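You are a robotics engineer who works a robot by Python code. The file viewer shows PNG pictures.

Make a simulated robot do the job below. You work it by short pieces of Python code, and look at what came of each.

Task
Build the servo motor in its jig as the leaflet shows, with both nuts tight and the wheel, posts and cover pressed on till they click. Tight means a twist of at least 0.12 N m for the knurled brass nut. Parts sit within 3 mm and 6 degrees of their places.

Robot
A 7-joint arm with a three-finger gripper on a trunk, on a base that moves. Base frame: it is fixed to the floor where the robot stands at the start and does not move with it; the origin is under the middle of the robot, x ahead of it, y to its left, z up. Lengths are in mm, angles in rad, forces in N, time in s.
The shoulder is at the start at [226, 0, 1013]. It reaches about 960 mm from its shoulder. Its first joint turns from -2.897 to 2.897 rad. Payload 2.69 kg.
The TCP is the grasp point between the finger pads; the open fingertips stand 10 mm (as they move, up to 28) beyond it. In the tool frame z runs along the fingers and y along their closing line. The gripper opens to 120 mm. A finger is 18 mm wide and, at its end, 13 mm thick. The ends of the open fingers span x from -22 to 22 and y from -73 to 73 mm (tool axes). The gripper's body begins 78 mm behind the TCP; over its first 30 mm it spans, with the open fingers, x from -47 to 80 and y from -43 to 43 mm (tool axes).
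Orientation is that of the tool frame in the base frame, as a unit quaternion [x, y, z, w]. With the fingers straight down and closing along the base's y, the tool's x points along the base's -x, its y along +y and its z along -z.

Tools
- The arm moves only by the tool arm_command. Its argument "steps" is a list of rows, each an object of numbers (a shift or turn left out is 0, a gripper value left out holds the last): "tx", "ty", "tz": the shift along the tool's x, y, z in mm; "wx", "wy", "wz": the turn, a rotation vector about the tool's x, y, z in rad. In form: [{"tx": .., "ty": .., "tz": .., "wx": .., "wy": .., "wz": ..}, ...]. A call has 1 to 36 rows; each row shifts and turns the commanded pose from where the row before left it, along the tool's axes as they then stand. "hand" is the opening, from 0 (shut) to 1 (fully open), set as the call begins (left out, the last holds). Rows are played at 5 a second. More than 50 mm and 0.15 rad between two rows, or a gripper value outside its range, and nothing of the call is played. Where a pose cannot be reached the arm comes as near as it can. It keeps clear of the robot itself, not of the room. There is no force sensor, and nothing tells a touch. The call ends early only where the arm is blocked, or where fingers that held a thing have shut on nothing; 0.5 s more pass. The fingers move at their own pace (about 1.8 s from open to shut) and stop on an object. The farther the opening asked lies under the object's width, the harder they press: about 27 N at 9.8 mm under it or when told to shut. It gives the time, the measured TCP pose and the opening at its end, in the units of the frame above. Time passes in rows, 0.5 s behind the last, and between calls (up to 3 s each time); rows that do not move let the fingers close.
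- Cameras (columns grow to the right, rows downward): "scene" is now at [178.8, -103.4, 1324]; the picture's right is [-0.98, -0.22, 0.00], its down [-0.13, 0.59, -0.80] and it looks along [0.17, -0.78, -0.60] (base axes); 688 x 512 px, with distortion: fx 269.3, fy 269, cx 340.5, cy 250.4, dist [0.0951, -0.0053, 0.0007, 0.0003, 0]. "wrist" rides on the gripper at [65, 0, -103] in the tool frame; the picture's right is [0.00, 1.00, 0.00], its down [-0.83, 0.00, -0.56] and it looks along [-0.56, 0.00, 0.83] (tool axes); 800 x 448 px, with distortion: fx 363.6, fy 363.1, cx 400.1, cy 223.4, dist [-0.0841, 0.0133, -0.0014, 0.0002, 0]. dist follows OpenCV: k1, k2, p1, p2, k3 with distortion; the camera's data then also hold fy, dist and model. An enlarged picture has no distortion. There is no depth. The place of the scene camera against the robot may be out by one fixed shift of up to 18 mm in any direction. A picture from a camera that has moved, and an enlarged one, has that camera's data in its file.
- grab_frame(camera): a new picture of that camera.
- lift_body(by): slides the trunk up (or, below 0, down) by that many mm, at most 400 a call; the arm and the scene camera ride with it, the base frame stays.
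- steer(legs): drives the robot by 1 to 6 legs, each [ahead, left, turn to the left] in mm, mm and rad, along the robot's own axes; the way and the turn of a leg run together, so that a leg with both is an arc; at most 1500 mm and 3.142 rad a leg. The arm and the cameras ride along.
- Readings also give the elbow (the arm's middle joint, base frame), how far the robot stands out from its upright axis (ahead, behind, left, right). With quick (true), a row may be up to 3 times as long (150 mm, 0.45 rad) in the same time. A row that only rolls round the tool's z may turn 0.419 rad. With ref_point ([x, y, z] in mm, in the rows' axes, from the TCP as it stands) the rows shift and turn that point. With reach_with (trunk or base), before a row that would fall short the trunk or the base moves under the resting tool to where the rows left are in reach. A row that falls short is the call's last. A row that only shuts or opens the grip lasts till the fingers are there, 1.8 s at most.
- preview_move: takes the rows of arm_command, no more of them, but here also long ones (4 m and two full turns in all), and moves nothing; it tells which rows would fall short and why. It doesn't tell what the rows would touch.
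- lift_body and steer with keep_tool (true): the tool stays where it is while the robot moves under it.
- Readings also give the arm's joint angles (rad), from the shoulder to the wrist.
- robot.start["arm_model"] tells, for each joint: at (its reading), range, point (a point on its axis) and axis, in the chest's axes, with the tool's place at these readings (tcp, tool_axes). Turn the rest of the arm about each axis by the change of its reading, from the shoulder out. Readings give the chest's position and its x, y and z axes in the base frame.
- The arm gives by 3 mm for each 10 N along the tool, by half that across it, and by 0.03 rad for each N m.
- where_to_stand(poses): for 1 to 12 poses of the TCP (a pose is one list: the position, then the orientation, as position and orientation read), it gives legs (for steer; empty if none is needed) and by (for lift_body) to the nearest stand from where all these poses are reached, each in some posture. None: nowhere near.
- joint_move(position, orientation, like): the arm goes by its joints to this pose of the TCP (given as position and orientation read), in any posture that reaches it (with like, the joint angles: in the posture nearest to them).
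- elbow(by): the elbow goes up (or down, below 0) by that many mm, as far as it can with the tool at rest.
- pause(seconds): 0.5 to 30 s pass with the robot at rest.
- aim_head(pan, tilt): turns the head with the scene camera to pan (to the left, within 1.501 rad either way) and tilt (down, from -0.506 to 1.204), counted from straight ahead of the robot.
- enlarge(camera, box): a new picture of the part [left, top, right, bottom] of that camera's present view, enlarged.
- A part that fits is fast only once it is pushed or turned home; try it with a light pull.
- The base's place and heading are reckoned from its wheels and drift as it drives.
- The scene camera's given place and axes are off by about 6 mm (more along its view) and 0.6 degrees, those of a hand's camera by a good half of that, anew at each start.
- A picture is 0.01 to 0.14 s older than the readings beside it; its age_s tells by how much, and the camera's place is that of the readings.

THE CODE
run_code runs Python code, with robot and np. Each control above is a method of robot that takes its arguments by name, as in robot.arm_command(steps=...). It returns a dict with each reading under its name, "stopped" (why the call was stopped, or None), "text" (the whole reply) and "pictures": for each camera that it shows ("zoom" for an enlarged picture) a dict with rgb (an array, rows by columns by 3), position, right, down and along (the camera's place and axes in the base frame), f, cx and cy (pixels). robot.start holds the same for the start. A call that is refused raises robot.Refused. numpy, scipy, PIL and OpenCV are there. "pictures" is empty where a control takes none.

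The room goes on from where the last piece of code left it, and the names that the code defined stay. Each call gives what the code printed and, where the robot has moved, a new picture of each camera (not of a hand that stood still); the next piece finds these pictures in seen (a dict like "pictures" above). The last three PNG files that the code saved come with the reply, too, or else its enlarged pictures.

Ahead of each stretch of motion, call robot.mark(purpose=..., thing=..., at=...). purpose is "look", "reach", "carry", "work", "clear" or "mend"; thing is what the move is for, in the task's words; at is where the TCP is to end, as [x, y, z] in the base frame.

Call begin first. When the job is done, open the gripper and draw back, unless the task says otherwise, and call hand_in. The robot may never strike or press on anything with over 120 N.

Request:
begin()

```text
The code runs in /workdir/runs/start0.
clock: 0.0
position: [99.7, -411.8, 1000.5]
orientation: [0.0, 1.0, -0.001, -0.001]
grip_width: 120.0
joint angles: [0.82, 1.995, 1.272, 1.869, 1.075, 1.707, 0.354]
elbow: [422.7, -261.0, 1168.1]
trunk travel left (down, up): [-590.0, 24.0]
robot x, y, heading: [-1.7, 0.5, 0.002]
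stands out: [486.0, 306.0, 306.0, 493.0]
chest position: [125.7, -0.4, 1012.4]
chest axes: [[1.0, 0.0, 0.0], [0.0, 1.0, 0.0], [0.0, 0.0, 1.0]]
head pan, tilt: [-1.354, 0.648]
at 0 s; pictures: scene, wrist
```

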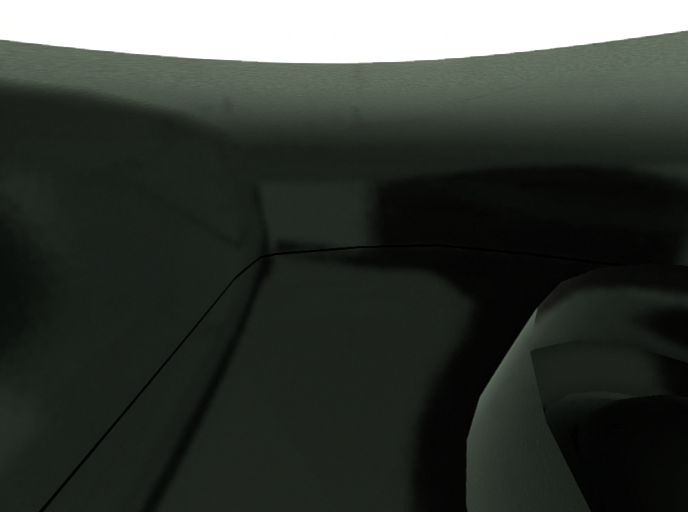

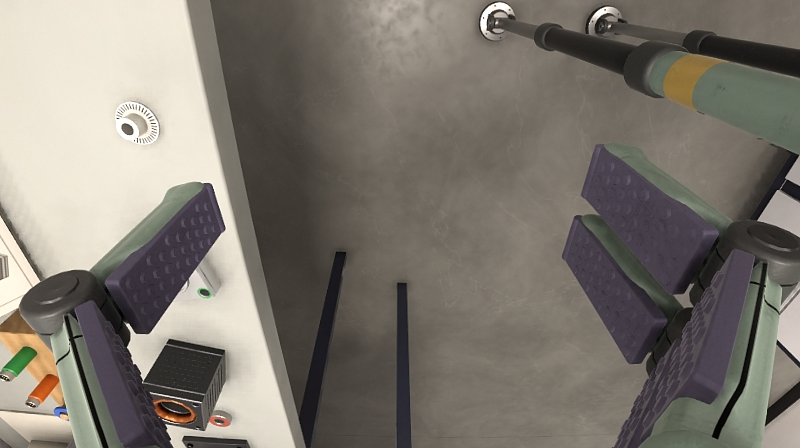

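```python
import json
for k,v in robot.start.items():
    if k=='pictures':
        for c,p in v.items():
            print(c,{kk:(vv if kk!='rgb' else vv.shape) for kk,vv in p.items()})
    else: print(k,v)
print([m for m in dir(robot) if not m.startswith('_')])
import os
print(os.getcwd(), os.listdir('.'))
```

```text
stopped None
text clock: 0.0
position: [99.7, -411.8, 1000.5]
orientation: [0.0, 1.0, -0.001, -0.001]
grip_width: 120.0
joint angles: [0.82, 1.995, 1.272, 1.869, 1.075, 1.707, 0.354]
elbow: [422.7, -261.0, 1168.1]
trunk travel left (down, up): [-590.0, 24.0]
robot x, y, heading: [-1.7, 0.5, 0.002]
stands out: [486.0, 306.0, 306.0, 493.0]
chest position: [125.7, -0.4, 1012.4]
chest axes: [[1.0, 0.0, 0.0], [0.0, 1.0, 0.0], [0.0, 0.0, 1.0]]
head pan, tilt: [-1.354, 0.648]
clock 0.0
position [99.7, -411.8, 1000.5]
orientation [0.0, 1.0, -0.001, -0.001]
grip_width 120.0
joint angles [0.82, 1.995, 1.272, 1.869, 1.075, 1.707, 0.354]
elbow [422.7, -261.0, 1168.1]
trunk travel left (down, up) [-590.0, 24.0]
robot x, y, heading [-1.7, 0.5, 0.002]
stands out [486.0, 306.0, 306.0, 493.0]
chest position [125.7, -0.4, 1012.4]
chest axes [[1.0, 0.0, 0.0], [0.0, 1.0, 0.0], [0.0, 0.0, 1.0]]
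head pan, tilt [-1.354, 0.648]
scene {'position': array([ 178.8, -103.4, 1324. ]), 'right': array([-0.9765, -0.2154,  0.    ]), 'down': array([-0.1298,  0.5884, -0.798 ]), 'along': array([ 0.1719, -0.7793, -0.6026]), 'f': 269.3, 'cx': 340.5, 'cy': 250.4, 'fy': 269.0, 'dist': array([ 0.0951, -0.0053,  0.0007,  0.0003,  0.    ]), 'model': 'radial', 'age_s': 0.028, 'rgb': (512, 688, 3)}
wrist {'position': array([  36. , -411.5, 1102.5]), 'right': array([-3.5e-03,  1.0e+00, -4.0e-04]), 'down': array([0.8314, 0.0032, 0.5556]), 'along': array([ 0.5556,  0.0016, -0.8314]), 'f': 363.6, 'cx': 400.1, 'cy': 223.4, 'fy': 363.1, 'dist': array([-0.0841,  0.0133, -0.0014,  0.0002,  0.    ]), 'model': 'radial', 'age_s': 0.05, 'rgb': (448, 800, 3)}
arm_model {'at': [0.81961, 1.99456, 1.27269, 1.86855, 1.0746, 1.70623, 0.35483], 'range': [[-2.86234, 2.86234], [-1.15192, 2.16421], [-2.56563, 2.56563], [0.03491, 2.56563], [-2.86234, 2.86234], [-2.00713, 2.00713], [-3.00197, 3.00197]], 'point': [[100.0, 0.0, 100.0], [100.0, 0.0, 0.0], [167.2, -72.0, 44.4], [296.4, -259.8, 157.5], [202.3, -327.7, 189.7], [-25.2, -411.8, 222.8], [-25.2, -411.8, 152.8]], 'axis': [[0.0, 0.0, -1.0], [-0.7309, -0.6825, 0.0], [0.6221, -0.6663, 0.4112], [0.0535, -0.4878, -0.8713], [-0.9292, -0.3438, 0.1354], [0.347, -0.9379, -0.0001], [-0.0004, 0.0, -1.0]], 'slides': [False, False, False, False, False, False, False], 'tcp': [-25.3, -411.8, -12.6], 'tool_axes': [[-1.0, 0.0005, 0.0004], [0.0005, 1.0, 0.0], [-0.0004, 0.0, -1.0]]}
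['Refused', 'start']
/workdir/runs/start0 ['now.json', '.link', '.new', '.mark', '.shown', 'printed.txt', 'pics']
at 0 s; pictures: none, as the robot has not moved
```

```python
from PIL import Image
import cv2
def save(p,name):
    Image.fromarray(p['rgb'] if isinstance(p,dict) else p).save(name)
r=robot.enlarge(camera='wrist',box=[0,224,400,448]); z1=r['pictures']['zoom']; save(z1,'a.png')
print({k:v for k,v in z1.items() if k!='rgb'}, z1['rgb'].shape)
r=robot.enlarge(camera='wrist',box=[0,0,400,224]); z2=r['pictures']['zoom']; save(z2,'b.png')
print(r['text'])
```

```text
{'position': array([  36. , -411.5, 1102.5]), 'right': array([-3.5e-03,  1.0e+00, -4.0e-04]), 'down': array([0.8314, 0.0032, 0.5556]), 'along': array([ 0.5556,  0.0016, -0.8314]), 'f': 636.5, 'cx': 797.7, 'cy': -1.2, 'age_s': 0.05} (448, 800, 3)
1.77 times; it has an f, cx and cy of its own
at 0 s; pictures: a.png, b.png
```

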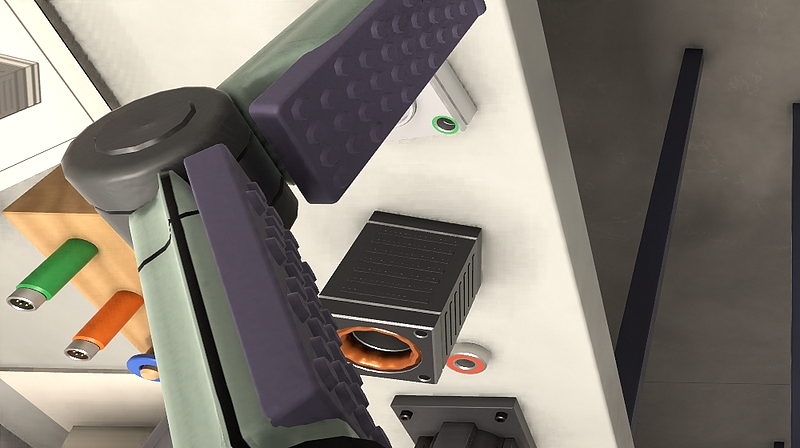

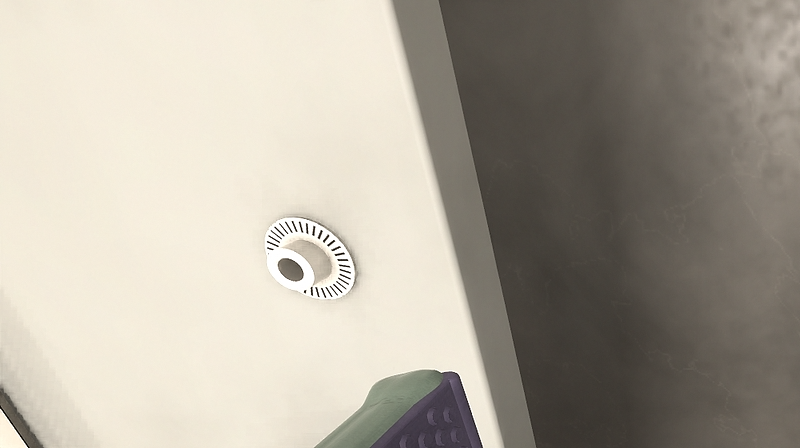

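```python
robot.mark(purpose="look", thing="servo motor parts and leaflet", at=[99.7,-411.8,1000.5])
r=robot.aim_head(pan=-0.95, tilt=0.65)
print(r['text'])
print({k:v for k,v in r['pictures']['scene'].items() if k!='rgb'})
```

```text
clock: 1.3
position: [99.7, -411.8, 1000.5]
orientation: [0.0, 1.0, -0.001, -0.001]
grip_width: 120.0
joint angles: [0.82, 1.995, 1.272, 1.869, 1.075, 1.707, 0.354]
elbow: [422.7, -261.0, 1168.1]
trunk travel left (down, up): [-590.0, 24.0]
robot x, y, heading: [-1.7, 0.5, 0.002]
stands out: [486.0, 306.0, 306.0, 493.0]
chest position: [125.7, -0.4, 1012.3]
chest axes: [[1.0, 0.0, 0.0], [0.0, 1.0, 0.0], [0.0, 0.0, 1.0]]
head pan, tilt: [-0.948, 0.651]
Traceback (most recent call last):
  File "code3", line 5, in <module>
    print({k:v for k,v in r['pictures']['scene'].items() if k!='rgb'})
                          ~~~~~~~~~~~~~^^^^^^^^^
KeyError: 'scene'
at 1 s; pictures: scene, wrist
```

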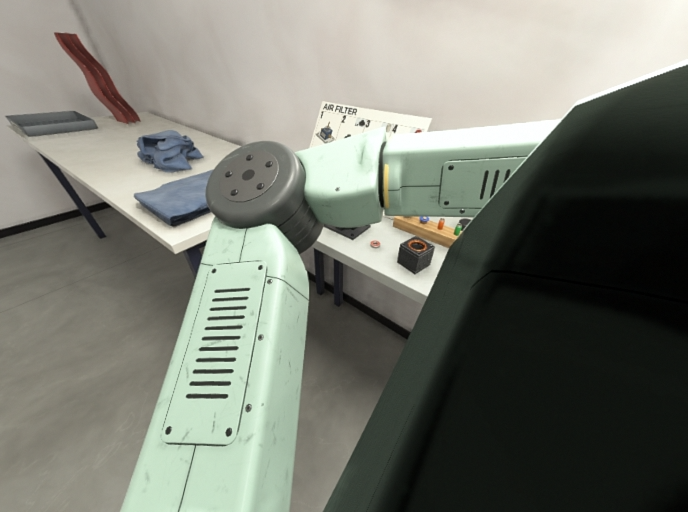

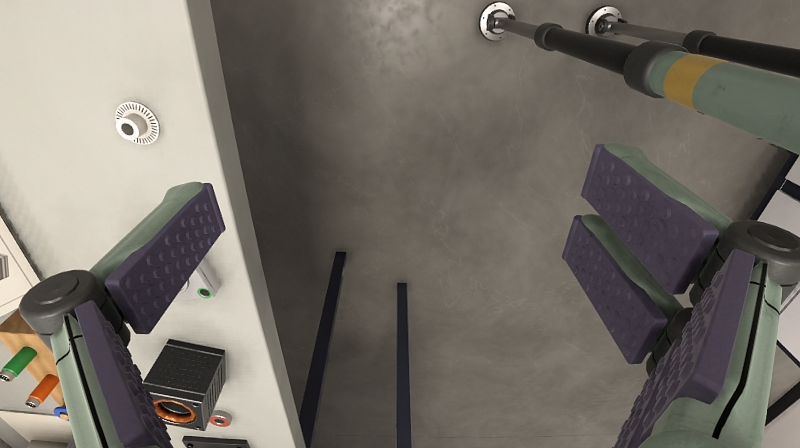

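```python
s0=seen['scene']; w0=seen['wrist']
print({k:v for k,v in s0.items() if k!='rgb'})
r=robot.enlarge(camera='scene',box=[300,80,460,200]); z1=r['pictures']['zoom']; save(z1,'a.png')
r=robot.enlarge(camera='scene',box=[310,190,480,318]); z2=r['pictures']['zoom']; save(z2,'b.png')
def ray(p,u,v):
    f=p['f']; fy=p.get('fy',f)
    if 'dist' in p and p['dist'] is not None:
        K=np.array([[f,0,p['cx']],[0,fy,p['cy']],[0,0,1]])
        q=cv2.undistortPointsIter(np.array([[[u,v]]],float),K,np.array(p['dist'],float),None,None,(cv2.TERM_CRITERIA_COUNT|cv2.TERM_CRITERIA_EPS,100,1e-9))[0,0]
    else: q=np.array([(u-p['cx'])/f,(v-p['cy'])/fy])
    d=q[0]*np.array(p['right'])+q[1]*np.array(p['down'])+np.array(p['along'])
    return np.array(p['position'],float), d/np.linalg.norm(d)
def hit(p,u,v,z):
    o,d=ray(p,u,v); return o+d*(z-o[2])/d[2]
def tri(*obs):
    A=np.zeros((3,3)); b=np.zeros(3); R=[]
    for p,u,v in obs:
        o,d=ray(p,u,v); M=np.eye(3)-np.outer(d,d); A+=M; b+=M@o; R.append((o,M))
    X=np.linalg.solve(A,b); return X,[float(np.linalg.norm(M@(X-o))) for o,M in R]
def proj(p,X):
    X=np.atleast_2d(np.array(X,float))-np.array(p['position'])
    x=X@np.array(p['right']); y=X@np.array(p['down']); z=X@np.array(p['along'])
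    x=x/z; y=y/z
    if 'dist' in p and p['dist'] is not None:
        k1,k2,p1,p2,k3=p['dist']; r2=x*x+y*y; c=1+k1*r2+k2*r2**2+k3*r2**3
        x,y=x*c+2*p1*x*y+p2*(r2+2*x*x), y*c+p1*(r2+2*y*y)+2*p2*x*y
    return np.stack([p['f']*x+p['cx'],p.get('fy',p['f'])*y+p['cy']],1).squeeze()
np.set_printoptions(precision=1,suppress=True)
print(tri((s0,375,243),(w0,220,420)))
print(tri((s0,417,245),(w0,173,410)))
```

```text
{'position': array([ 217.6,  -85.9, 1323.5]), 'right': array([-0.8126, -0.5829,  0.    ]), 'down': array([-0.3531,  0.4922, -0.7956]), 'along': array([ 0.4638, -0.6465, -0.6058]), 'f': 269.3, 'cx': 340.5, 'cy': 250.4, 'fy': 269.0, 'dist': array([ 0.0951, -0.0053,  0.0007,  0.0003,  0.    ]), 'model': 'radial', 'age_s': 0.025}
(array([ 500.1, -646. ,  873.7]), [3.6091725572056044, 3.6091725572056044])
(array([ 380.2, -636.8,  924.8]), [2.2050424369040527, 2.205042436903916])
at 1 s; pictures: a.png, b.png
```

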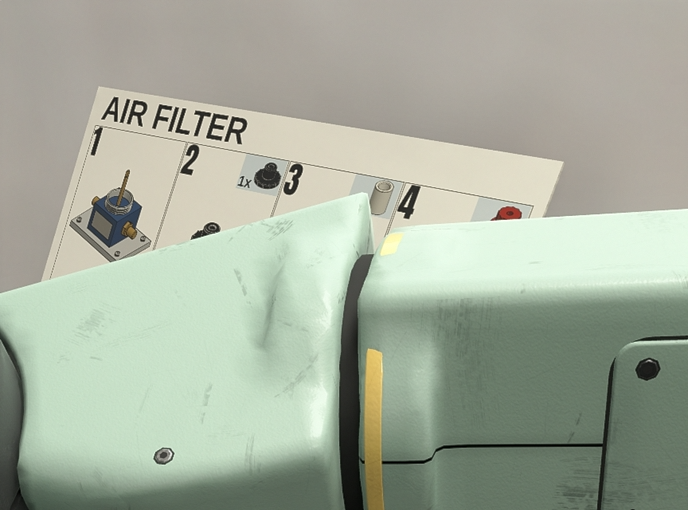

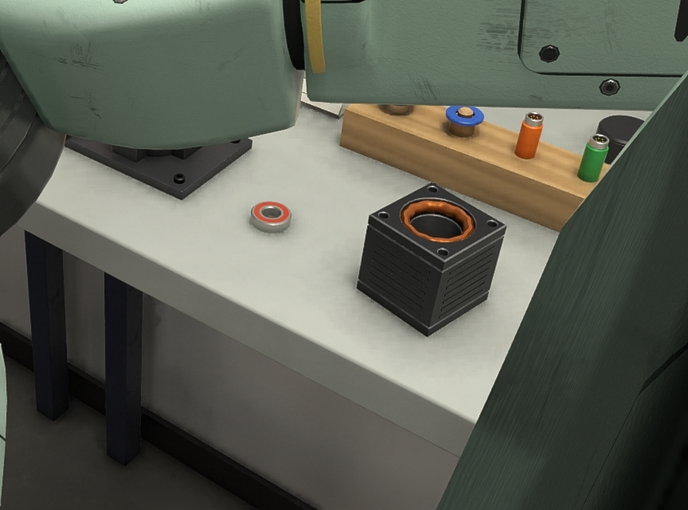

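```python
zt=865
for uv in [(187,0),(215,150),(255,320),(283,440)]: print('edge w',hit(w0,*uv,zt))
for uv in [(28,203),(250,313),(470,423)]: print('edge s',hit(z2,*uv,zt))
print('wheel',hit(w0,137,123,zt)); print('endcap',hit(w0,205,292,zt+20))
print('jig corner',hit(z2,182,195,zt),hit(z2,251,148,zt),hit(z2,68,145,zt))
print('block',hit(z2,341,145,zt),hit(z2,560,230,zt))
print('leaflet corner',hit(z2,340,116,zt))
print('other table',[hit(s0,*uv,zt) for uv in [(172,248),(8,120),(215,230)]])
print('legs', hit(w0,340,253,0),hit(w0,402,283,0), hit(z2,52,418,0),hit(z2,123,462,0))
print('poles',hit(w0,497,22,0),hit(w0,605,22,0))
r=robot.enlarge(camera='wrist',box=[400,0,800,224]); save(r['pictures']['zoom'],'a.png')
r=robot.enlarge(camera='wrist',box=[0,180,140,340]); save(r['pictures']['zoom'],'b.png')
```

```text
edge w [  39.1 -535.4  865. ]
edge w [ 132.7 -542.3  865. ]
edge w [ 309.4 -552.9  865. ]
edge w [ 561.6 -574.   865. ]
edge s [ 657.8 -567.8  865. ]
edge s [ 462.1 -557.   865. ]
edge s [ 310.2 -547.9  865. ]
wheel [ 111.9 -593.6  865. ]
endcap [ 252.5 -576.9  885. ]
jig corner [ 571.4 -642.4  865. ] [ 563.  -728.5  865. ] [ 683.4 -647.5  865. ]
block [ 507.1 -774.   865. ] [ 328.8 -762.9  865. ]
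leaflet corner [ 528.3 -814.   865. ]
other table [array([ 951.9, -314.1,  865. ]), array([2870.9, -468.1,  865. ]), array([ 940.4, -435.5,  865. ])]
legs [ 911.7 -641.5    0. ] [1067.8 -400.5    0. ] [ 1055.4 -1024.1     0. ] [  903.2 -1016.      0. ]
poles [ 112.6 -148.2    0. ] [101.9 154.1   0. ]
at 1 s; pictures: a.png, b.png
```

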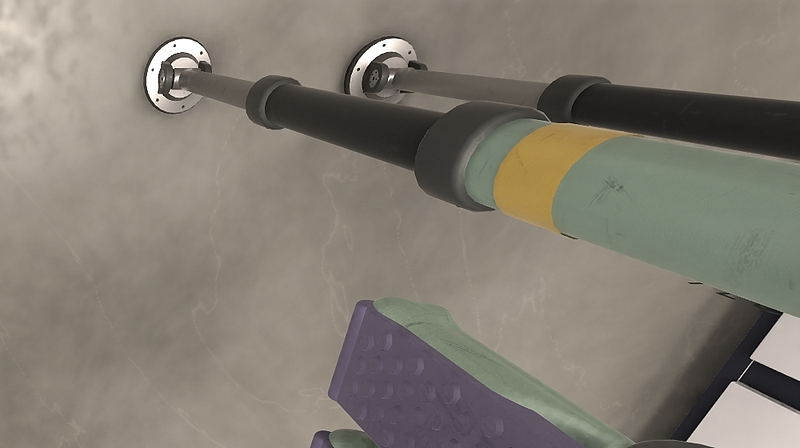

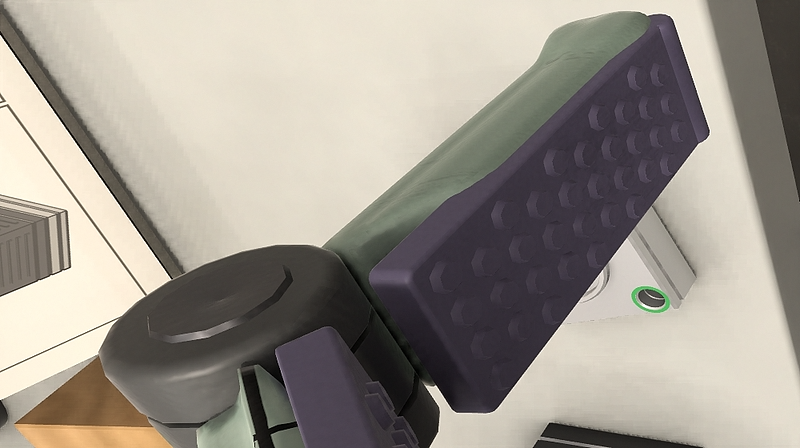

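```python
print('cabinet',hit(w0,790,153,0),hit(w0,755,220,0))
def leg_to(cur,goal):
    th=goal[2]-cur[2]; c,s=np.cos(cur[2]),np.sin(cur[2])
    d=np.array([[c,s],[-s,c]])@(np.array(goal[:2])-np.array(cur[:2]))
    V=np.eye(2) if abs(th)<1e-6 else np.array([[np.sin(th),-(1-np.cos(th))],[1-np.cos(th),np.sin(th)]])/th
    a=np.linalg.solve(V,d); return [float(a[0]),float(a[1]),float(th)]
leg=leg_to([-1.7,0.5,0.002],[430,5,-1.63]); print(leg)
if hit(w0,790,153,0)[1]>600:
    robot.mark(purpose="reach", thing="stand facing the jig and the servo motor parts", at=[13,-70,1000])
    r=robot.steer(legs=[leg]); print(r['text'])
    robot.mark(purpose="look", thing="leaflet and servo motor parts", at=r['position'])
    r=robot.aim_head(pan=0.0, tilt=0.72); print(r['text'])
```

```text
cabinet [472.4 961.4   0. ] [754.3 983.9   0. ]
[328.3797871824076, 355.0650182711752, -1.632]
clock: 5.8
position: [25.1, -73.3, 1000.4]
orientation: [0.727, 0.687, -0.001, 0.0]
grip_width: 120.0
joint angles: [0.82, 1.995, 1.272, 1.869, 1.075, 1.707, 0.354]
elbow: [162.9, -402.4, 1168.6]
trunk travel left (down, up): [-590.0, 24.0]
robot x, y, heading: [443.0, 4.0, -1.631]
stands out: [486.0, 306.0, 306.0, 494.0]
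chest position: [435.5, -120.0, 1013.0]
chest axes: [[-0.0541, -0.9985, 0.0001], [0.9985, -0.0541, 0.0002], [-0.0002, 0.0001, 1.0]]
head pan, tilt: [-0.948, 0.651]
cut short: leg 1
clock: 7.4
position: [25.4, -73.5, 1000.5]
orientation: [0.727, 0.687, -0.001, 0.0]
grip_width: 120.0
joint angles: [0.82, 1.995, 1.272, 1.869, 1.075, 1.707, 0.354]
elbow: [162.9, -402.4, 1168.6]
trunk travel left (down, up): [-590.0, 24.0]
robot x, y, heading: [443.2, 3.9, -1.631]
stands out: [486.0, 306.0, 306.0, 493.0]
chest position: [435.7, -120.2, 1012.9]
chest axes: [[-0.0542, -0.9985, 0.0], [0.9985, -0.0542, 0.0], [0.0, 0.0, 1.0]]
head pan, tilt: [0.0, 0.719]
at 7 s; pictures: scene, wrist
```

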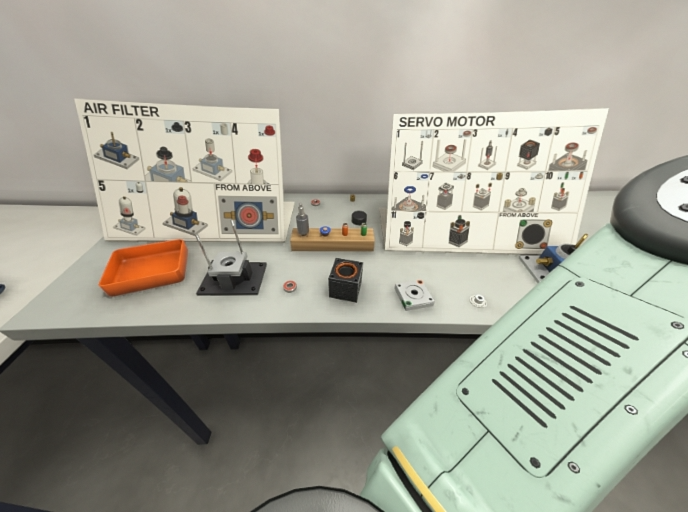

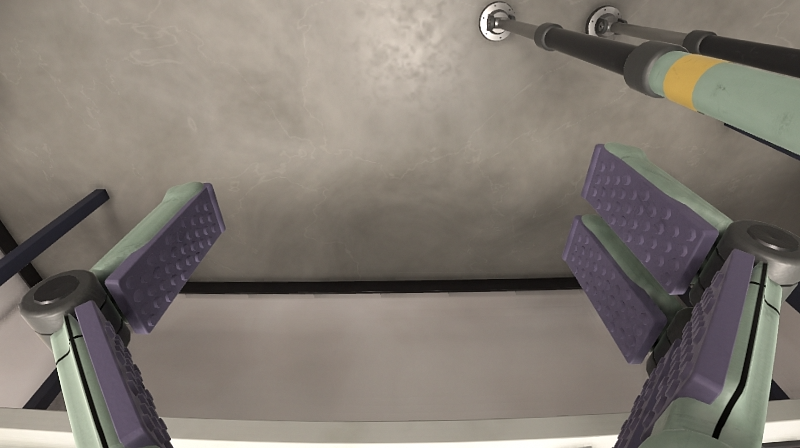

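```python
s1=seen['scene']
print({k:v for k,v in s1.items() if k!='rgb'})
def zoom(cam,box,name=None):
    r=robot.enlarge(camera=cam,box=[int(round(b)) for b in box]); z=r['pictures']['zoom']
    if name: save(z,name)
    return z
L0=zoom('scene',[380,95,615,265],'a.png')
L1=zoom('scene',[388,120,503,205],'b.png')
L2=zoom('scene',[492,120,607,205],'c.png')
```

```text
{'position': array([ 428.3, -252.1, 1316.4]), 'right': array([-1. ,  0.1,  0. ]), 'down': array([ 0. ,  0.7, -0.8]), 'along': array([-0. , -0.8, -0.7]), 'f': 269.3, 'cx': 340.5, 'cy': 250.4, 'fy': 269.0, 'dist': array([ 0.1, -0. ,  0. ,  0. ,  0. ]), 'model': 'radial', 'age_s': 0.047}
at 7 s; pictures: a.png, b.png, c.png
```

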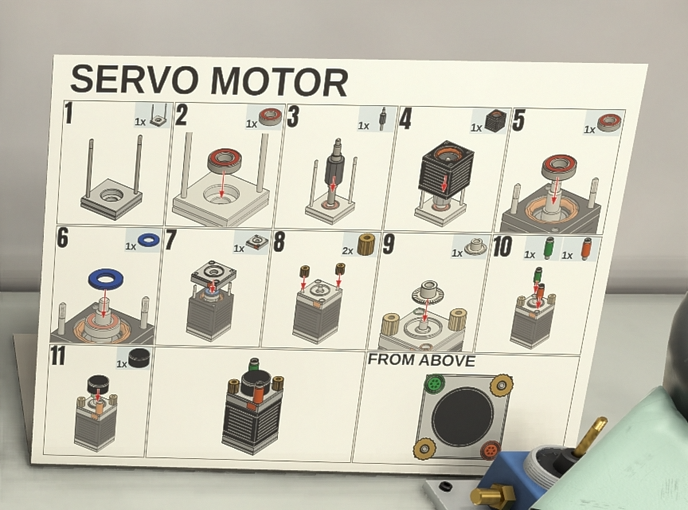

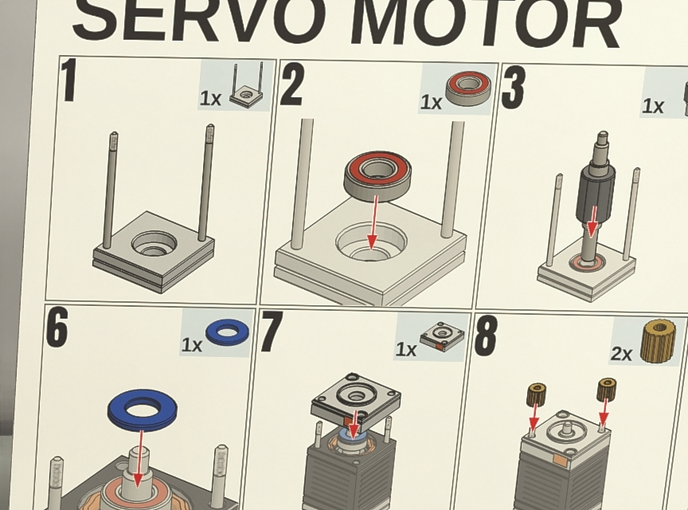

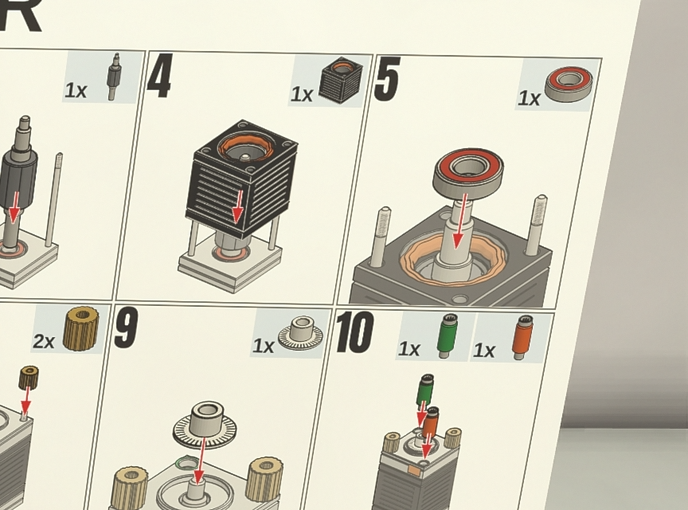

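```python
L3=zoom('scene',[384,168,499,254],'a.png')
L4=zoom('scene',[484,168,599,254],'b.png')
L5=zoom('scene',[428,168,504,225],'c.png')
```

```text
at 7 s; pictures: a.png, b.png, c.png
```

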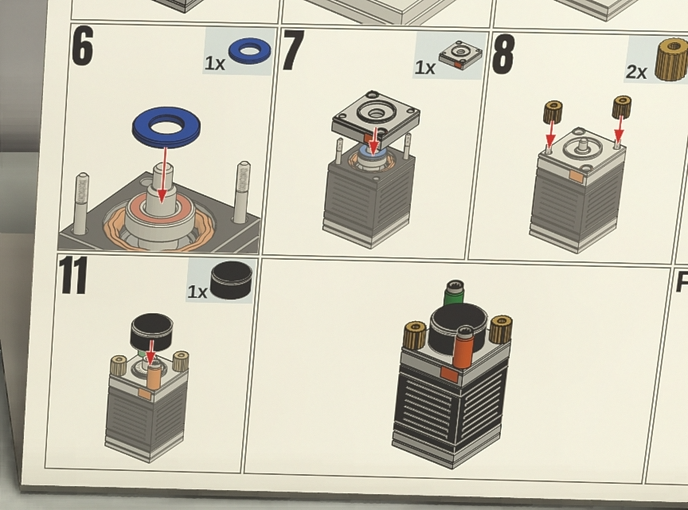

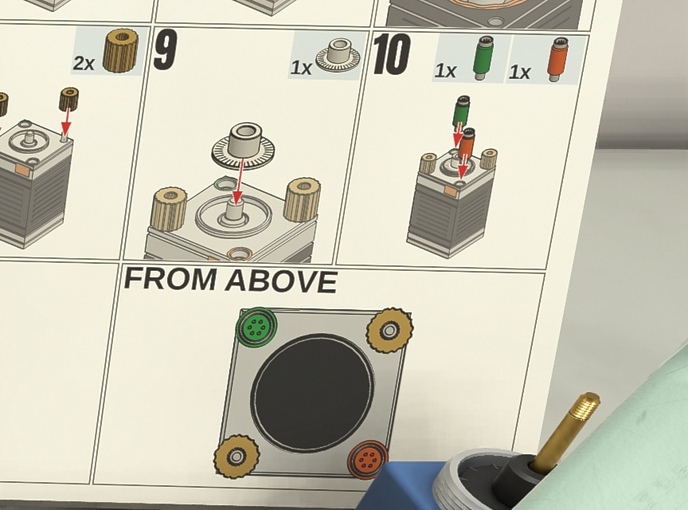

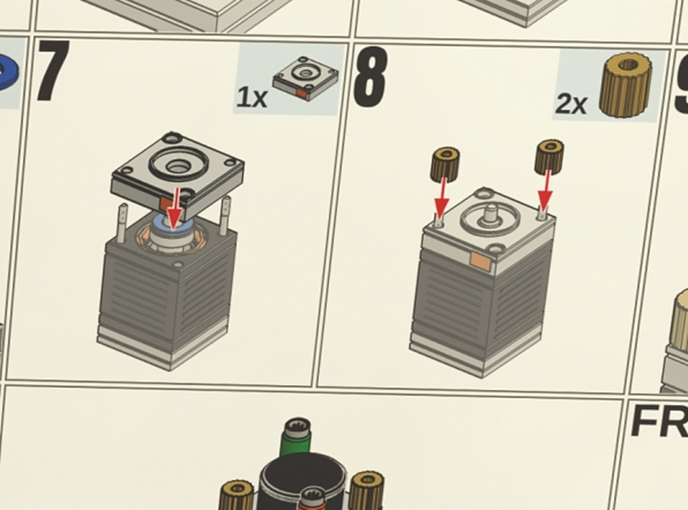

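```python
J1=zoom('scene',[175,215,290,301],'a.png')
R1=zoom('scene',[275,178,390,264],'b.png')
P1=zoom('scene',[270,240,385,326],'c.png')
```

```text
at 7 s; pictures: a.png, b.png, c.png
```

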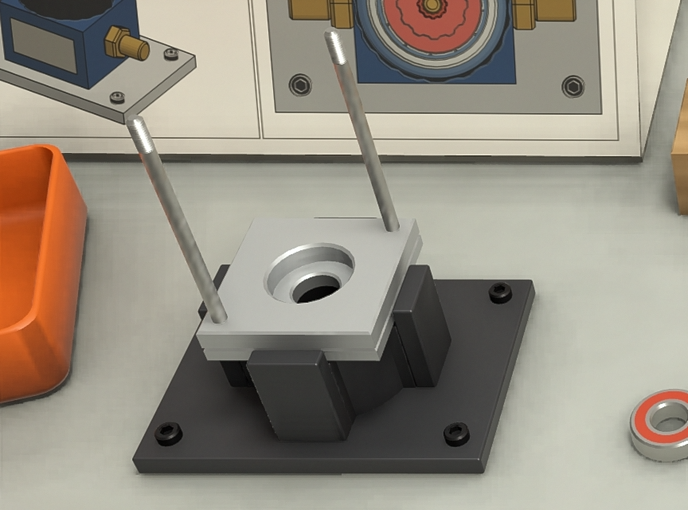

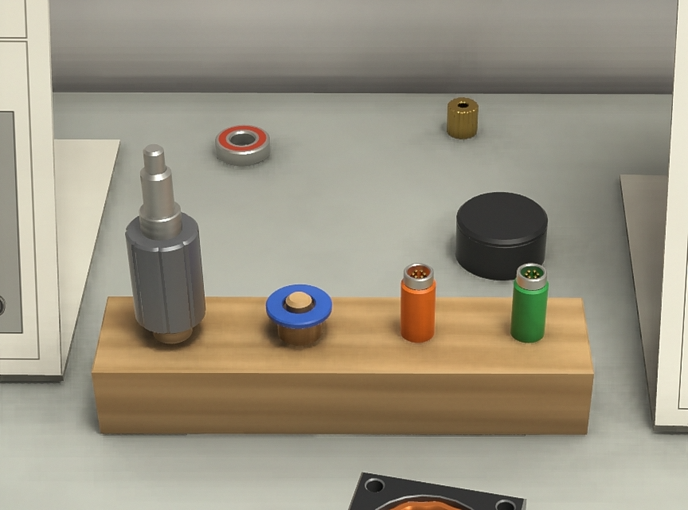

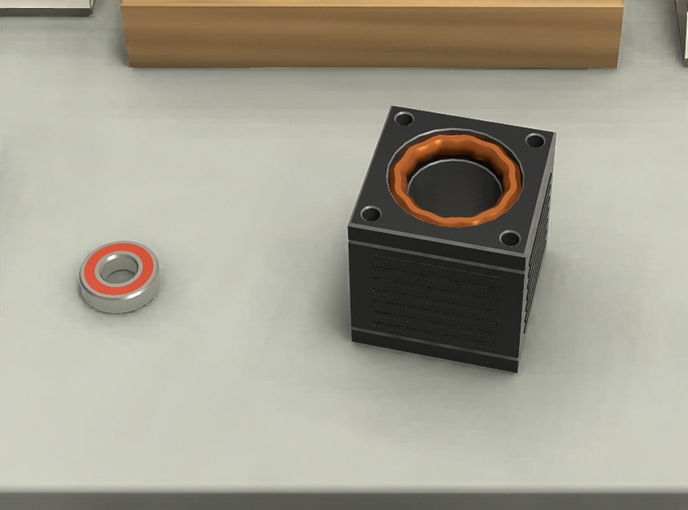

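```python
P2=zoom('scene',[385,250,500,336],'a.png')
P3=zoom('scene',[80,225,210,322],'b.png')
P4=zoom('scene',[480,215,610,312],'c.png')
```

```text
at 7 s; pictures: a.png, b.png, c.png
```

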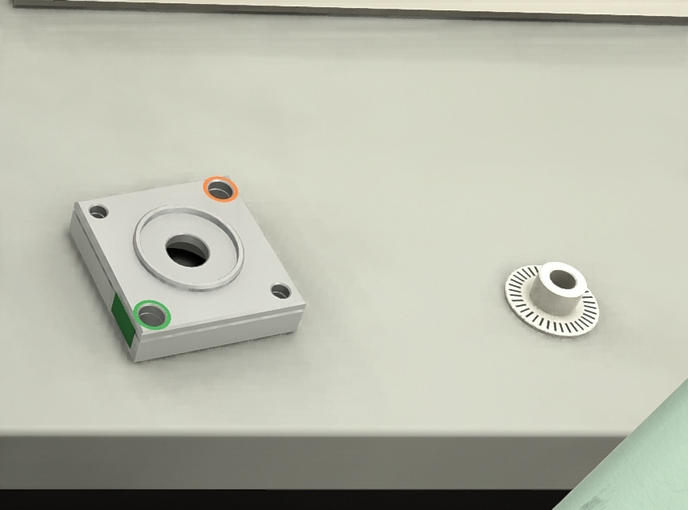

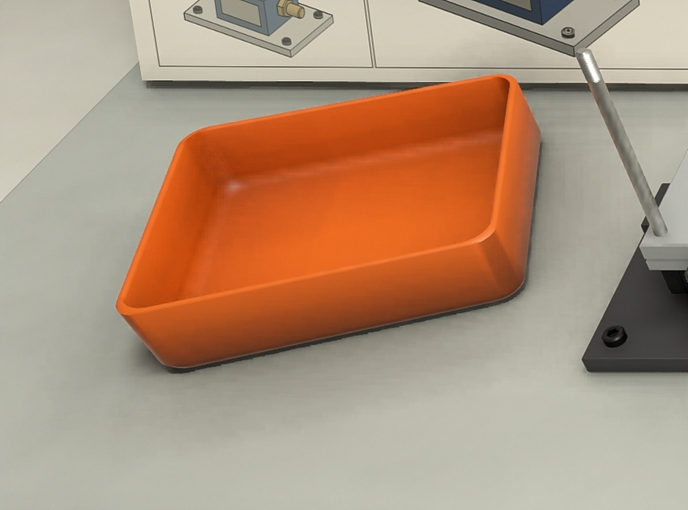

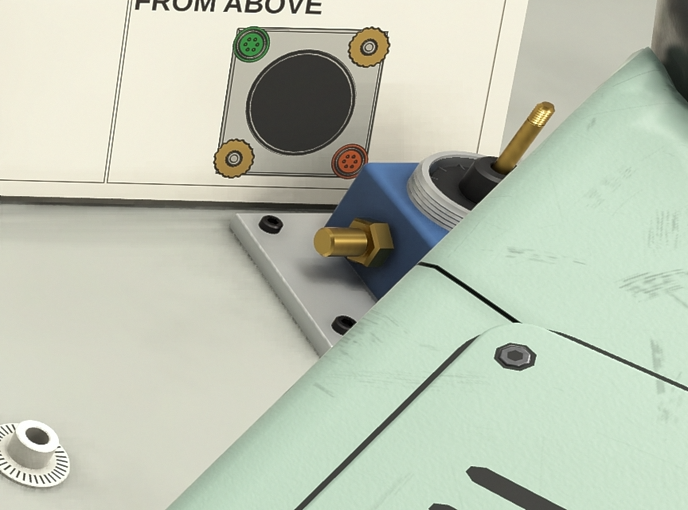

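```python
np.set_printoptions(precision=2,suppress=True,linewidth=160)
zt=866
def height(p,top,bot,zb):
    B=hit(p,*bot,zb); o,d=ray(p,*top); t=((B[:2]-o[:2])@d[:2])/(d[:2]@d[:2]); return B,(o+t*d)
print('stator',height(P1,(349,226),(352,341),zt),height(P1,(526,257),(517,372),zt))
zs=height(P1,(349,226),(352,341),zt)[1][2]
print([hit(P1,*uv,zs) for uv in [(349,226),(526,257),(555,132),(392,106)]])
print([hit(P1,*uv,zs) for uv in [(371,214),(510,238),(535,141),(403,119)]])
print('bearing A',hit(P1,120,268,zt+7),hit(P1,80,272,zt+7),hit(P1,159,264,zt+7))
print('jig plate',hit(J1,137,473,zt),hit(J1,483,473,zt),height(J1,(134,459),(137,473),zt))
print('jig post',height(J1,(248,362),(279,441),zt+8))
for z in (915,920,925):
    print(z,[hit(J1,*uv,z) for uv in [(197,335),(372,334),(416,219),(255,218),(309,273),(221,321),(393,229)]])
print('rods',height(J1,(135,120),(221,321),920),height(J1,(331,33),(393,229),920))
print('rack',height(R1,(93,373),(100,433),zt),height(R1,(593,373),(587,433),zt))
print('bearing B',hit(R1,243,139,zt+7),'nut',hit(R1,462,131,zt),'cover',hit(R1,501,250,zt))
print('endcap',hit(P2,188,250,zt+14),'wheel',hit(P2,552,300,zt+2))
print('leaflets',hit(s1,284,242,zt),hit(s1,386,250,zt),hit(s1,105,240,zt))
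from scipy.spatial.transform import Rotation as Rot
from scipy.optimize import least_squares
AM=robot.start['arm_model']
def fk(q,full=False):
    R=np.eye(3); t=np.zeros(3); pts=[]
    for i in range(7):
        a=np.array(AM['axis'][i]); a=a/np.linalg.norm(a); p=np.array(AM['point'][i])
        pts.append(R@p+t)
        Ri=Rot.from_rotvec(a*(q[i]-AM['at'][i])).as_matrix()
        t=R@(p-Ri@p)+t; R=R@Ri
    P=R@np.array(AM['tcp'])+t; O=R@np.array(AM['tool_axes']).T
    return (P,O,np.array(pts)) if full else (P,O)
print(fk(np.zeros(7),True))
r=robot.grab_frame(camera='wrist'); print(r.keys(), r['text'])
```

```text
stator (array([ 432.61, -616.25,  866.  ]), array([ 431.93, -616.26,  925.65])) (array([ 375.44, -599.39,  866.  ]), array([ 374.9 , -599.31,  925.79]))
[array([ 431.93, -616.26,  925.65]), array([ 374.88, -599.44,  925.65]), array([ 358.57, -657.24,  925.65]), array([ 415.29, -673.83,  925.65])]
[array([ 424.49, -621.29,  925.65]), array([ 379.26, -608.  ,  925.65]), array([ 366.09, -653.09,  925.65]), array([ 411.67, -666.83,  925.65])]
bearing A [ 516.48 -649.05  873.  ] [ 530.88 -647.91  873.  ] [ 502.37 -650.21  873.  ]
jig plate [ 706.66 -638.6   866.  ] [ 582.72 -631.78  866.  ] (array([ 706.66, -638.6 ,  866.  ]), array([ 705.65, -639.31,  872.81]))
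jig post (array([ 655.7 , -643.92,  874.  ]), array([ 654.91, -644.37,  914.64]))
915 [array([ 676.11, -658.1 ,  915.  ]), array([ 615.31, -655.24,  915.  ]), array([ 612.37, -715.62,  915.  ]), array([ 673.15, -719.54,  915.  ]), array([ 645.12, -687.81,  915.  ]), array([ 669.78, -664.62,  915.  ]), array([ 619.81, -710.38,  915.  ])]
920 [array([ 673.02, -653.04,  920.  ]), array([ 612.98, -650.22,  920.  ]), array([ 610.08, -709.85,  920.  ]), array([ 670.1 , -713.71,  920.  ]), array([ 642.42, -682.39,  920.  ]), array([ 666.78, -659.48,  920.  ]), array([ 617.43, -704.67,  920.  ])]
925 [array([ 669.93, -647.98,  925.  ]), array([ 610.65, -645.2 ,  925.  ]), array([ 607.78, -704.08,  925.  ]), array([ 667.05, -707.89,  925.  ]), array([ 639.72, -676.96,  925.  ]), array([ 663.77, -654.34,  925.  ]), array([ 615.04, -698.96,  925.  ])]
rods (array([ 666.78, -659.48,  920.  ]), array([ 666.4 , -659.7 , 1008.32])) (array([ 617.43, -704.67,  920.  ]), array([ 617.28, -704.73, 1007.84]))
rack (array([ 523.75, -768.91,  866.  ]), array([ 522.73, -769.1 ,  898.73])) (array([ 316.99, -757.55,  866.  ]), array([ 317.17, -757.59,  898.9 ]))
bearing B [ 465.89 -993.29  873.  ] nut [  348.25 -1006.78   866.  ] cover [ 339.1  -894.18  866.  ]
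endcap [ 255.07 -609.88  880.  ] wheel [ 129.5  -590.55  868.  ]
leaflets [ 546.06 -806.62  866.  ] [ 284.86 -760.31  866.  ] [ 984.64 -837.17  866.  ]
(array([ 100.  ,    0.  , -955.38]), array([[-1., -0., -0.],
       [-0.,  1., -0.],
       [ 0., -0., -1.]]), array([[ 100.  ,    0.  ,  100.  ],
       [ 100.  ,    0.  ,    0.  ],
       [  99.98,   -0.02, -108.03],
       [ 135.27,   -0.01, -360.04],
       [  99.99,   -0.04, -475.18],
       [ 100.02,    0.01, -719.98],
       [ 100.04,    0.  , -789.98]]))
dict_keys(['stopped', 'text', 'taken', 'pictures']) taken
at 7 s; pictures: none, as the robot has not moved
```

```python
def Rdown(psi_deg):
    p=np.radians(psi_deg); x=np.array([np.cos(p),np.sin(p),0]); z=np.array([0,0,-1.]); return np.stack([x,np.cross(z,x),z],1)
def quat(R): return Rot.from_matrix(R).as_quat().tolist()
RNG=np.array(AM['range'])
def ik(P,R,chest,cR,q0,ez=None,w=0.0):
    Pc=cR.T@(np.array(P)-chest); Rc=cR.T@R
    def f(q):
        p,o,pts=fk(q,True)
        e=[*(p-Pc),*(300*Rot.from_matrix(o@Rc.T).as_rotvec()),*(0.3*(q-q0))]
        if ez is not None: e.append(0.02*(pts[3][2]+chest[2]-ez))
        return e
    s=least_squares(f,np.clip(q0,RNG[:,0]+1e-3,RNG[:,1]-1e-3),bounds=(RNG[:,0],RNG[:,1]))
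    p,o,pts=fk(s.x,True)
    return s.x,np.linalg.norm(s.fun[:6]),cR@pts[3]+chest
cR=np.array([[-0.0542,-0.9985,0],[0.9985,-0.0542,0],[0,0,1.]]).T
q0=np.array([0.82,1.995,1.272,1.869,1.075,1.707,0.354])
for fwd in (100,130):
    chest=np.array([435.7,-120.2,1013])+cR[:,0]*fwd
    print(fwd)
    for nm,P,psi in [('bA',[516,-649,895],45),('jig',[642,-682,950],48),('jighi',[642,-682,1120],93),('rotor',[495,-785,960],90),('stator',[395,-637,915],106),('bB',[466,-993,895],90),('bBhi',[466,-980,980],90),('nut',[348,-1007,900],90),('cap',[255,-610,895],75),('wheel',[130,-590,900],90)]:
        q,e,el=ik(P,Rdown(psi),chest,cR,q0); print(nm,q,round(e,1),el)
poses=[[466,-993,895]+quat(Rdown(90)),[348,-1007,900]+quat(Rdown(90)),[348,-1000,960]+quat(Rdown(90)),[395,-637,915]+quat(Rdown(106)),[642,-682,1120]+quat(Rdown(93)),[516,-649,895]+quat(Rdown(45))]
print(robot.where_to_stand(poses=poses)['text'])
# leaflet geometry
for nm,b,t in [('servo L',(386,250),(394,114)),('air R',(284,242),(278,109))]:
    B=hit(s1,*b,866); o,d=ray(s1,*t); n=cR[:,1]; T=o+d*((B-o)@n)/(d@n); print(nm,B,T)
```

```text
100
bA [-1.38  1.42  1.12  2.29  1.39  2.01  2.95] 0.0 [ 764.16 -438.66  972.5 ]
jig [-1.48  1.57  1.08  2.1   1.35  2.01  3.  ] 69.5 [ 776.68 -402.72 1028.14]
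jighi [-1.54  2.02  1.04  1.64  1.03  2.01  2.69] 0.0 [ 737.01 -376.49 1186.87]
rotor [-1.06  1.6   1.12  1.79  1.43  2.01  2.31] 0.0 [ 710.5  -540.36 1038.93]
stator [-1.03  1.46  1.07  2.34  1.29  2.01  1.47] 0.0 [ 705.94 -546.41  989.5 ]
bB [-0.55  1.76  1.57  0.85  1.43  1.7   2.77] 0.0 [ 561.78 -647.86 1080.56]
bBhi [-0.53  1.86  1.5   0.79  1.41  1.83  2.8 ] 0.0 [ 550.97 -641.95 1119.05]
nut [-0.29  1.77  1.6   0.68  1.43  1.71  2.69] 0.0 [ 472.73 -671.81 1081.83]
cap [-0.61  1.47  1.15  2.31  1.36  1.95  1.63] 0.0 [ 586.89 -642.56  990.55]
wheel [-0.28  1.66  1.28  2.1   1.34  1.77  1.23] 0.0 [ 472.04 -676.04 1055.48]
130
bA [-1.44  1.41  1.11  2.38  1.34  2.01  2.93] 0.0 [ 769.39 -446.17  971.  ]
jig [-1.55  1.56  1.06  2.17  1.31  2.01  3.  ] 66.5 [ 779.84 -408.86 1027.74]
jighi [-1.63  2.02  1.    1.71  0.99  2.01  2.69] 0.0 [ 739.8  -377.96 1185.81]
rotor [-1.12  1.59  1.1   1.9   1.39  2.01  2.26] 0.0 [ 722.15 -552.14 1037.45]
stator [-1.06  1.45  1.04  2.42  1.23  2.01  1.4 ] 0.0 [ 710.57 -568.18  987.75]
bB [-0.67  1.75  1.53  1.07  1.43  1.7   2.67] 0.0 [ 597.26 -659.78 1080.31]
bBhi [-0.65  1.84  1.42  1.02  1.41  1.84  2.68] 0.0 [ 588.68 -655.   1114.9 ]
nut [-0.42  1.77  1.55  0.95  1.42  1.7   2.55] 0.0 [ 517.65 -691.85 1083.67]
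cap [-0.58  1.42  1.11  2.39  1.33  1.99  1.52] 0.0 [ 575.19 -676.04  975.82]
wheel [-0.26  1.65  1.26  2.17  1.33  1.78  1.13] 0.0 [ 461.81 -707.39 1052.31]
legs: [[300.0, -225.0, 0.0]]
by: 0.0
servo L [ 284.86 -760.31  866.  ] [ 278.02 -886.38 1145.37]
air R [ 546.06 -806.62  866.  ] [ 536.98 -973.77 1136.18]
at 7 s; pictures: scene, wrist
```

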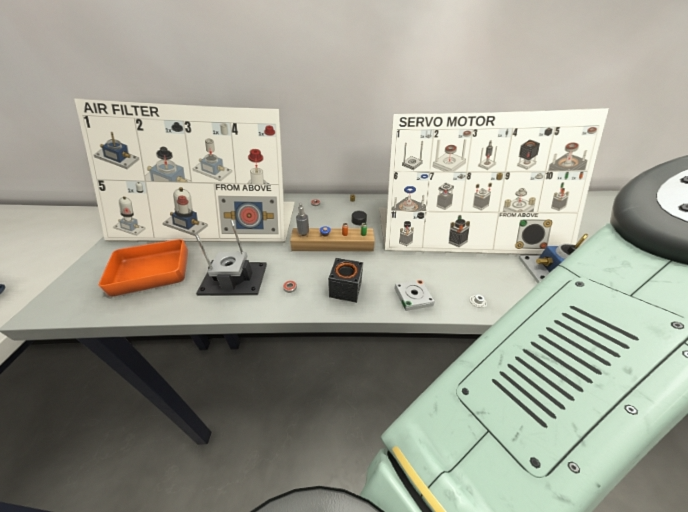

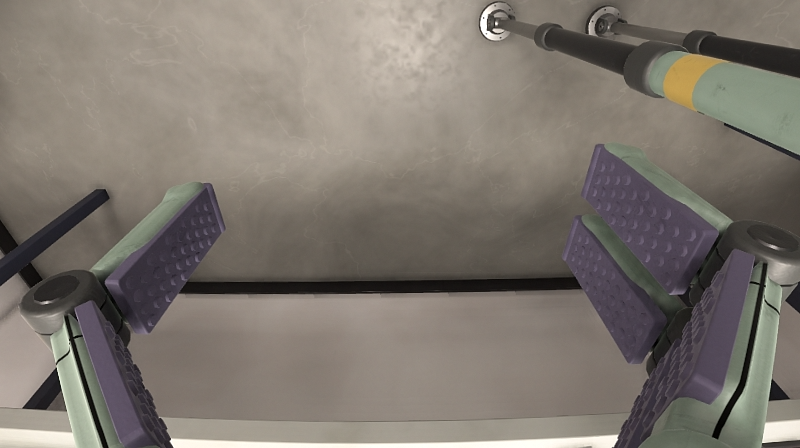

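```python
robot.mark(purpose="reach", thing="stand that reaches the jig and all parts", at=[19,-188,1000])
r=robot.steer(legs=[[115,0,0]]); print(r['text'], r['stopped'])
s2=robot.grab_frame(camera='scene')['pictures']['scene']
print({k:v for k,v in s2.items() if k!='rgb'})
def zat(cam,ref,X,w,name=None):
    H,W=ref['rgb'].shape[:2]; u,v=proj(ref,X); h=w*H/W
    u=min(max(u,w/2),W-w/2); v=min(max(v,h/2),H-h/2)
    return zoom(cam,[u-w/2,v-h/2,u+w/2,v+h/2],name)
R2=zat('scene',s2,[420,-850,890],150,'a.png')
J2=zat('scene',s2,[642,-682,945],130,'b.png')
```

```text
clock: 8.9
position: [19.3, -189.4, 1000.0]
orientation: [0.727, 0.687, -0.001, 0.0]
grip_width: 120.0
joint angles: [0.82, 1.995, 1.272, 1.869, 1.075, 1.707, 0.354]
elbow: [157.4, -523.2, 1170.0]
trunk travel left (down, up): [-590.0, 24.0]
robot x, y, heading: [437.4, -111.1, -1.622]
stands out: [486.0, 306.0, 306.0, 493.0]
chest position: [430.7, -236.4, 1012.9]
chest axes: [[-0.0531, -0.9986, -0.0003], [0.9986, -0.0531, 0.0], [0.0, -0.0003, 1.0]]
head pan, tilt: [0.0, 0.719] None
{'position': array([ 422.8, -368.5, 1316.3]), 'right': array([-1.  ,  0.05,  0.  ]), 'down': array([ 0.04,  0.66, -0.75]), 'along': array([-0.04, -0.75, -0.66]), 'f': 269.3, 'cx': 340.5, 'cy': 250.4, 'fy': 269.0, 'dist': array([ 0.1 , -0.01,  0.  ,  0.  ,  0.  ]), 'model': 'radial', 'age_s': 0.026}
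at 9 s; pictures: scene, wrist, a.png, b.png
```

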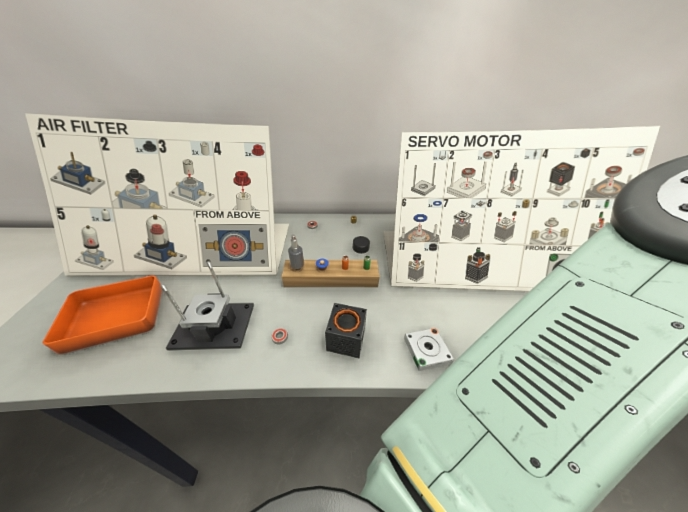

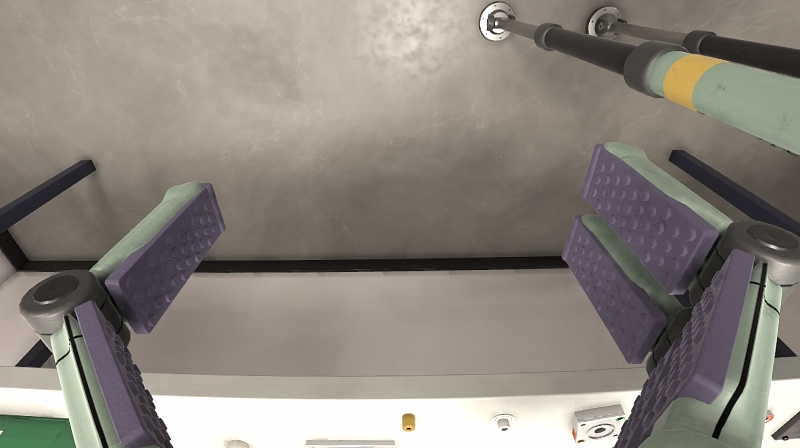

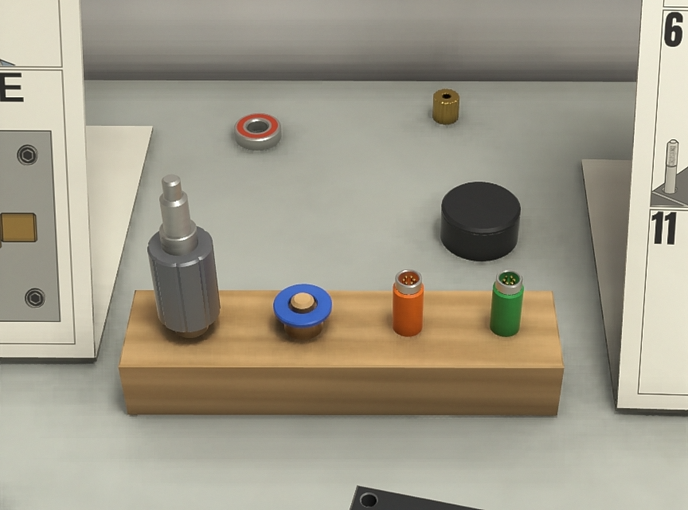

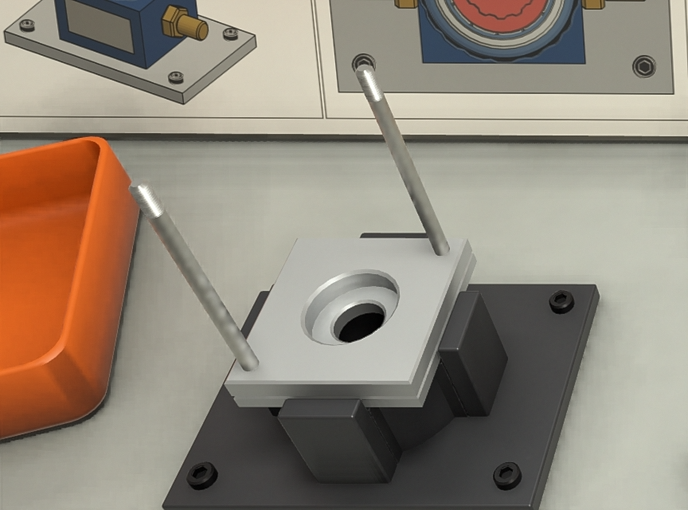

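```python
w2=seen['wrist']
N2=zoom('wrist',[380,370,520,448],'a.png')
F120L=zoom('wrist',[10,170,310,338],'b.png')
F120R=zoom('wrist',[420,140,800,353],'c.png')
print('nut2',hit(w2,408,416,866),'wheel',hit(w2,503,418,868))
print('servo leaflet top',tri((s1,394,114),(s2,402,131)),'bottom',tri((s1,386,250),(s2,392,287)))
print('air leaflet top',tri((s1,278,109),(s2,269,126)),'bottom',tri((s1,284,242),(s2,277,275)))
print('rod tips',tri((J1,135,120),(J2,138,187)),tri((J1,331,33),(J2,364,68)))
print('plate corners',tri((J1,372,334),(J2,410,383)),tri((J1,416,219),(J2,468,239)),tri((J1,197,335),(J2,225,382)))
print('rotor top',tri((R1,153,150),(R2,171,180)),'washer',tri((R1,299,305),(R2,302,305)),'orange',tri((R1,418,272),(R2,408,279)),'green',tri((R1,531,273),(R2,509,279)))
print('cover top',tri((R1,502,215),(R2,481,206)),'nut',tri((R1,463,104),(R2,446,96)),'bB',tri((R1,243,139),(R2,258,127)))
P5=zat('scene',s2,[460,-640,890],130)
P6=zat('scene',s2,[255,-610,880],115)
```

```text
nut2 [  10.74 -576.39  866.  ] wheel [ 131.74 -586.71  868.  ]
servo leaflet top (array([ 263.12, -952.59, 1127.04]), [0.9208719041647342, 0.9208719041647219]) bottom (array([ 293.88, -735.31,  887.86]), [1.9703398579321487, 1.970339857932189])
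air leaflet top (array([ 530.78, -933.7 , 1146.05]), [0.20920821351755536, 0.209208213517365]) bottom (array([ 542.9 , -794.9 ,  875.29]), [0.7035702624152745, 0.7035702624149262])
rod tips (array([ 657.38, -643.34, 1021.19]), [0.7376402104290402, 0.737640210429352]) (array([ 612.77, -692.11, 1017.04]), [0.9631623234203606, 0.9631623234202431])
plate corners (array([ 608.65, -638.59,  932.24]), [1.2393306952492864, 1.239330695249092]) (array([ 605.27, -695.74,  932.7 ]), [0.9255063858793661, 0.9255063858794165]) (array([ 668.28, -643.96,  929.61]), [1.0194920987173457, 1.0194920987170797])
rotor top (array([ 489.58, -774.89, 1000.39]), [1.0484447673328432, 1.048444767332775]) washer (array([ 438.23, -774.17,  926.53]), [1.375298062036582, 1.3752980620365969]) orange (array([ 390.13, -772.41,  942.09]), [1.277860781538449, 1.2778607815384282]) green (array([ 344.29, -773.93,  938.56]), [1.1367941216587294, 1.1367941216588908])
cover top (array([ 344.08, -871.02,  901.82]), [1.3372884537061664, 1.3372884537060934]) nut (array([ 352.19, -983.7 ,  895.75]), [1.5371163767446179, 1.5371163767446738]) bB (array([ 465.66, -965.5 ,  889.91]), [1.217465987911985, 1.2174659879118275])
at 9 s; pictures: a.png, b.png, c.png
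```

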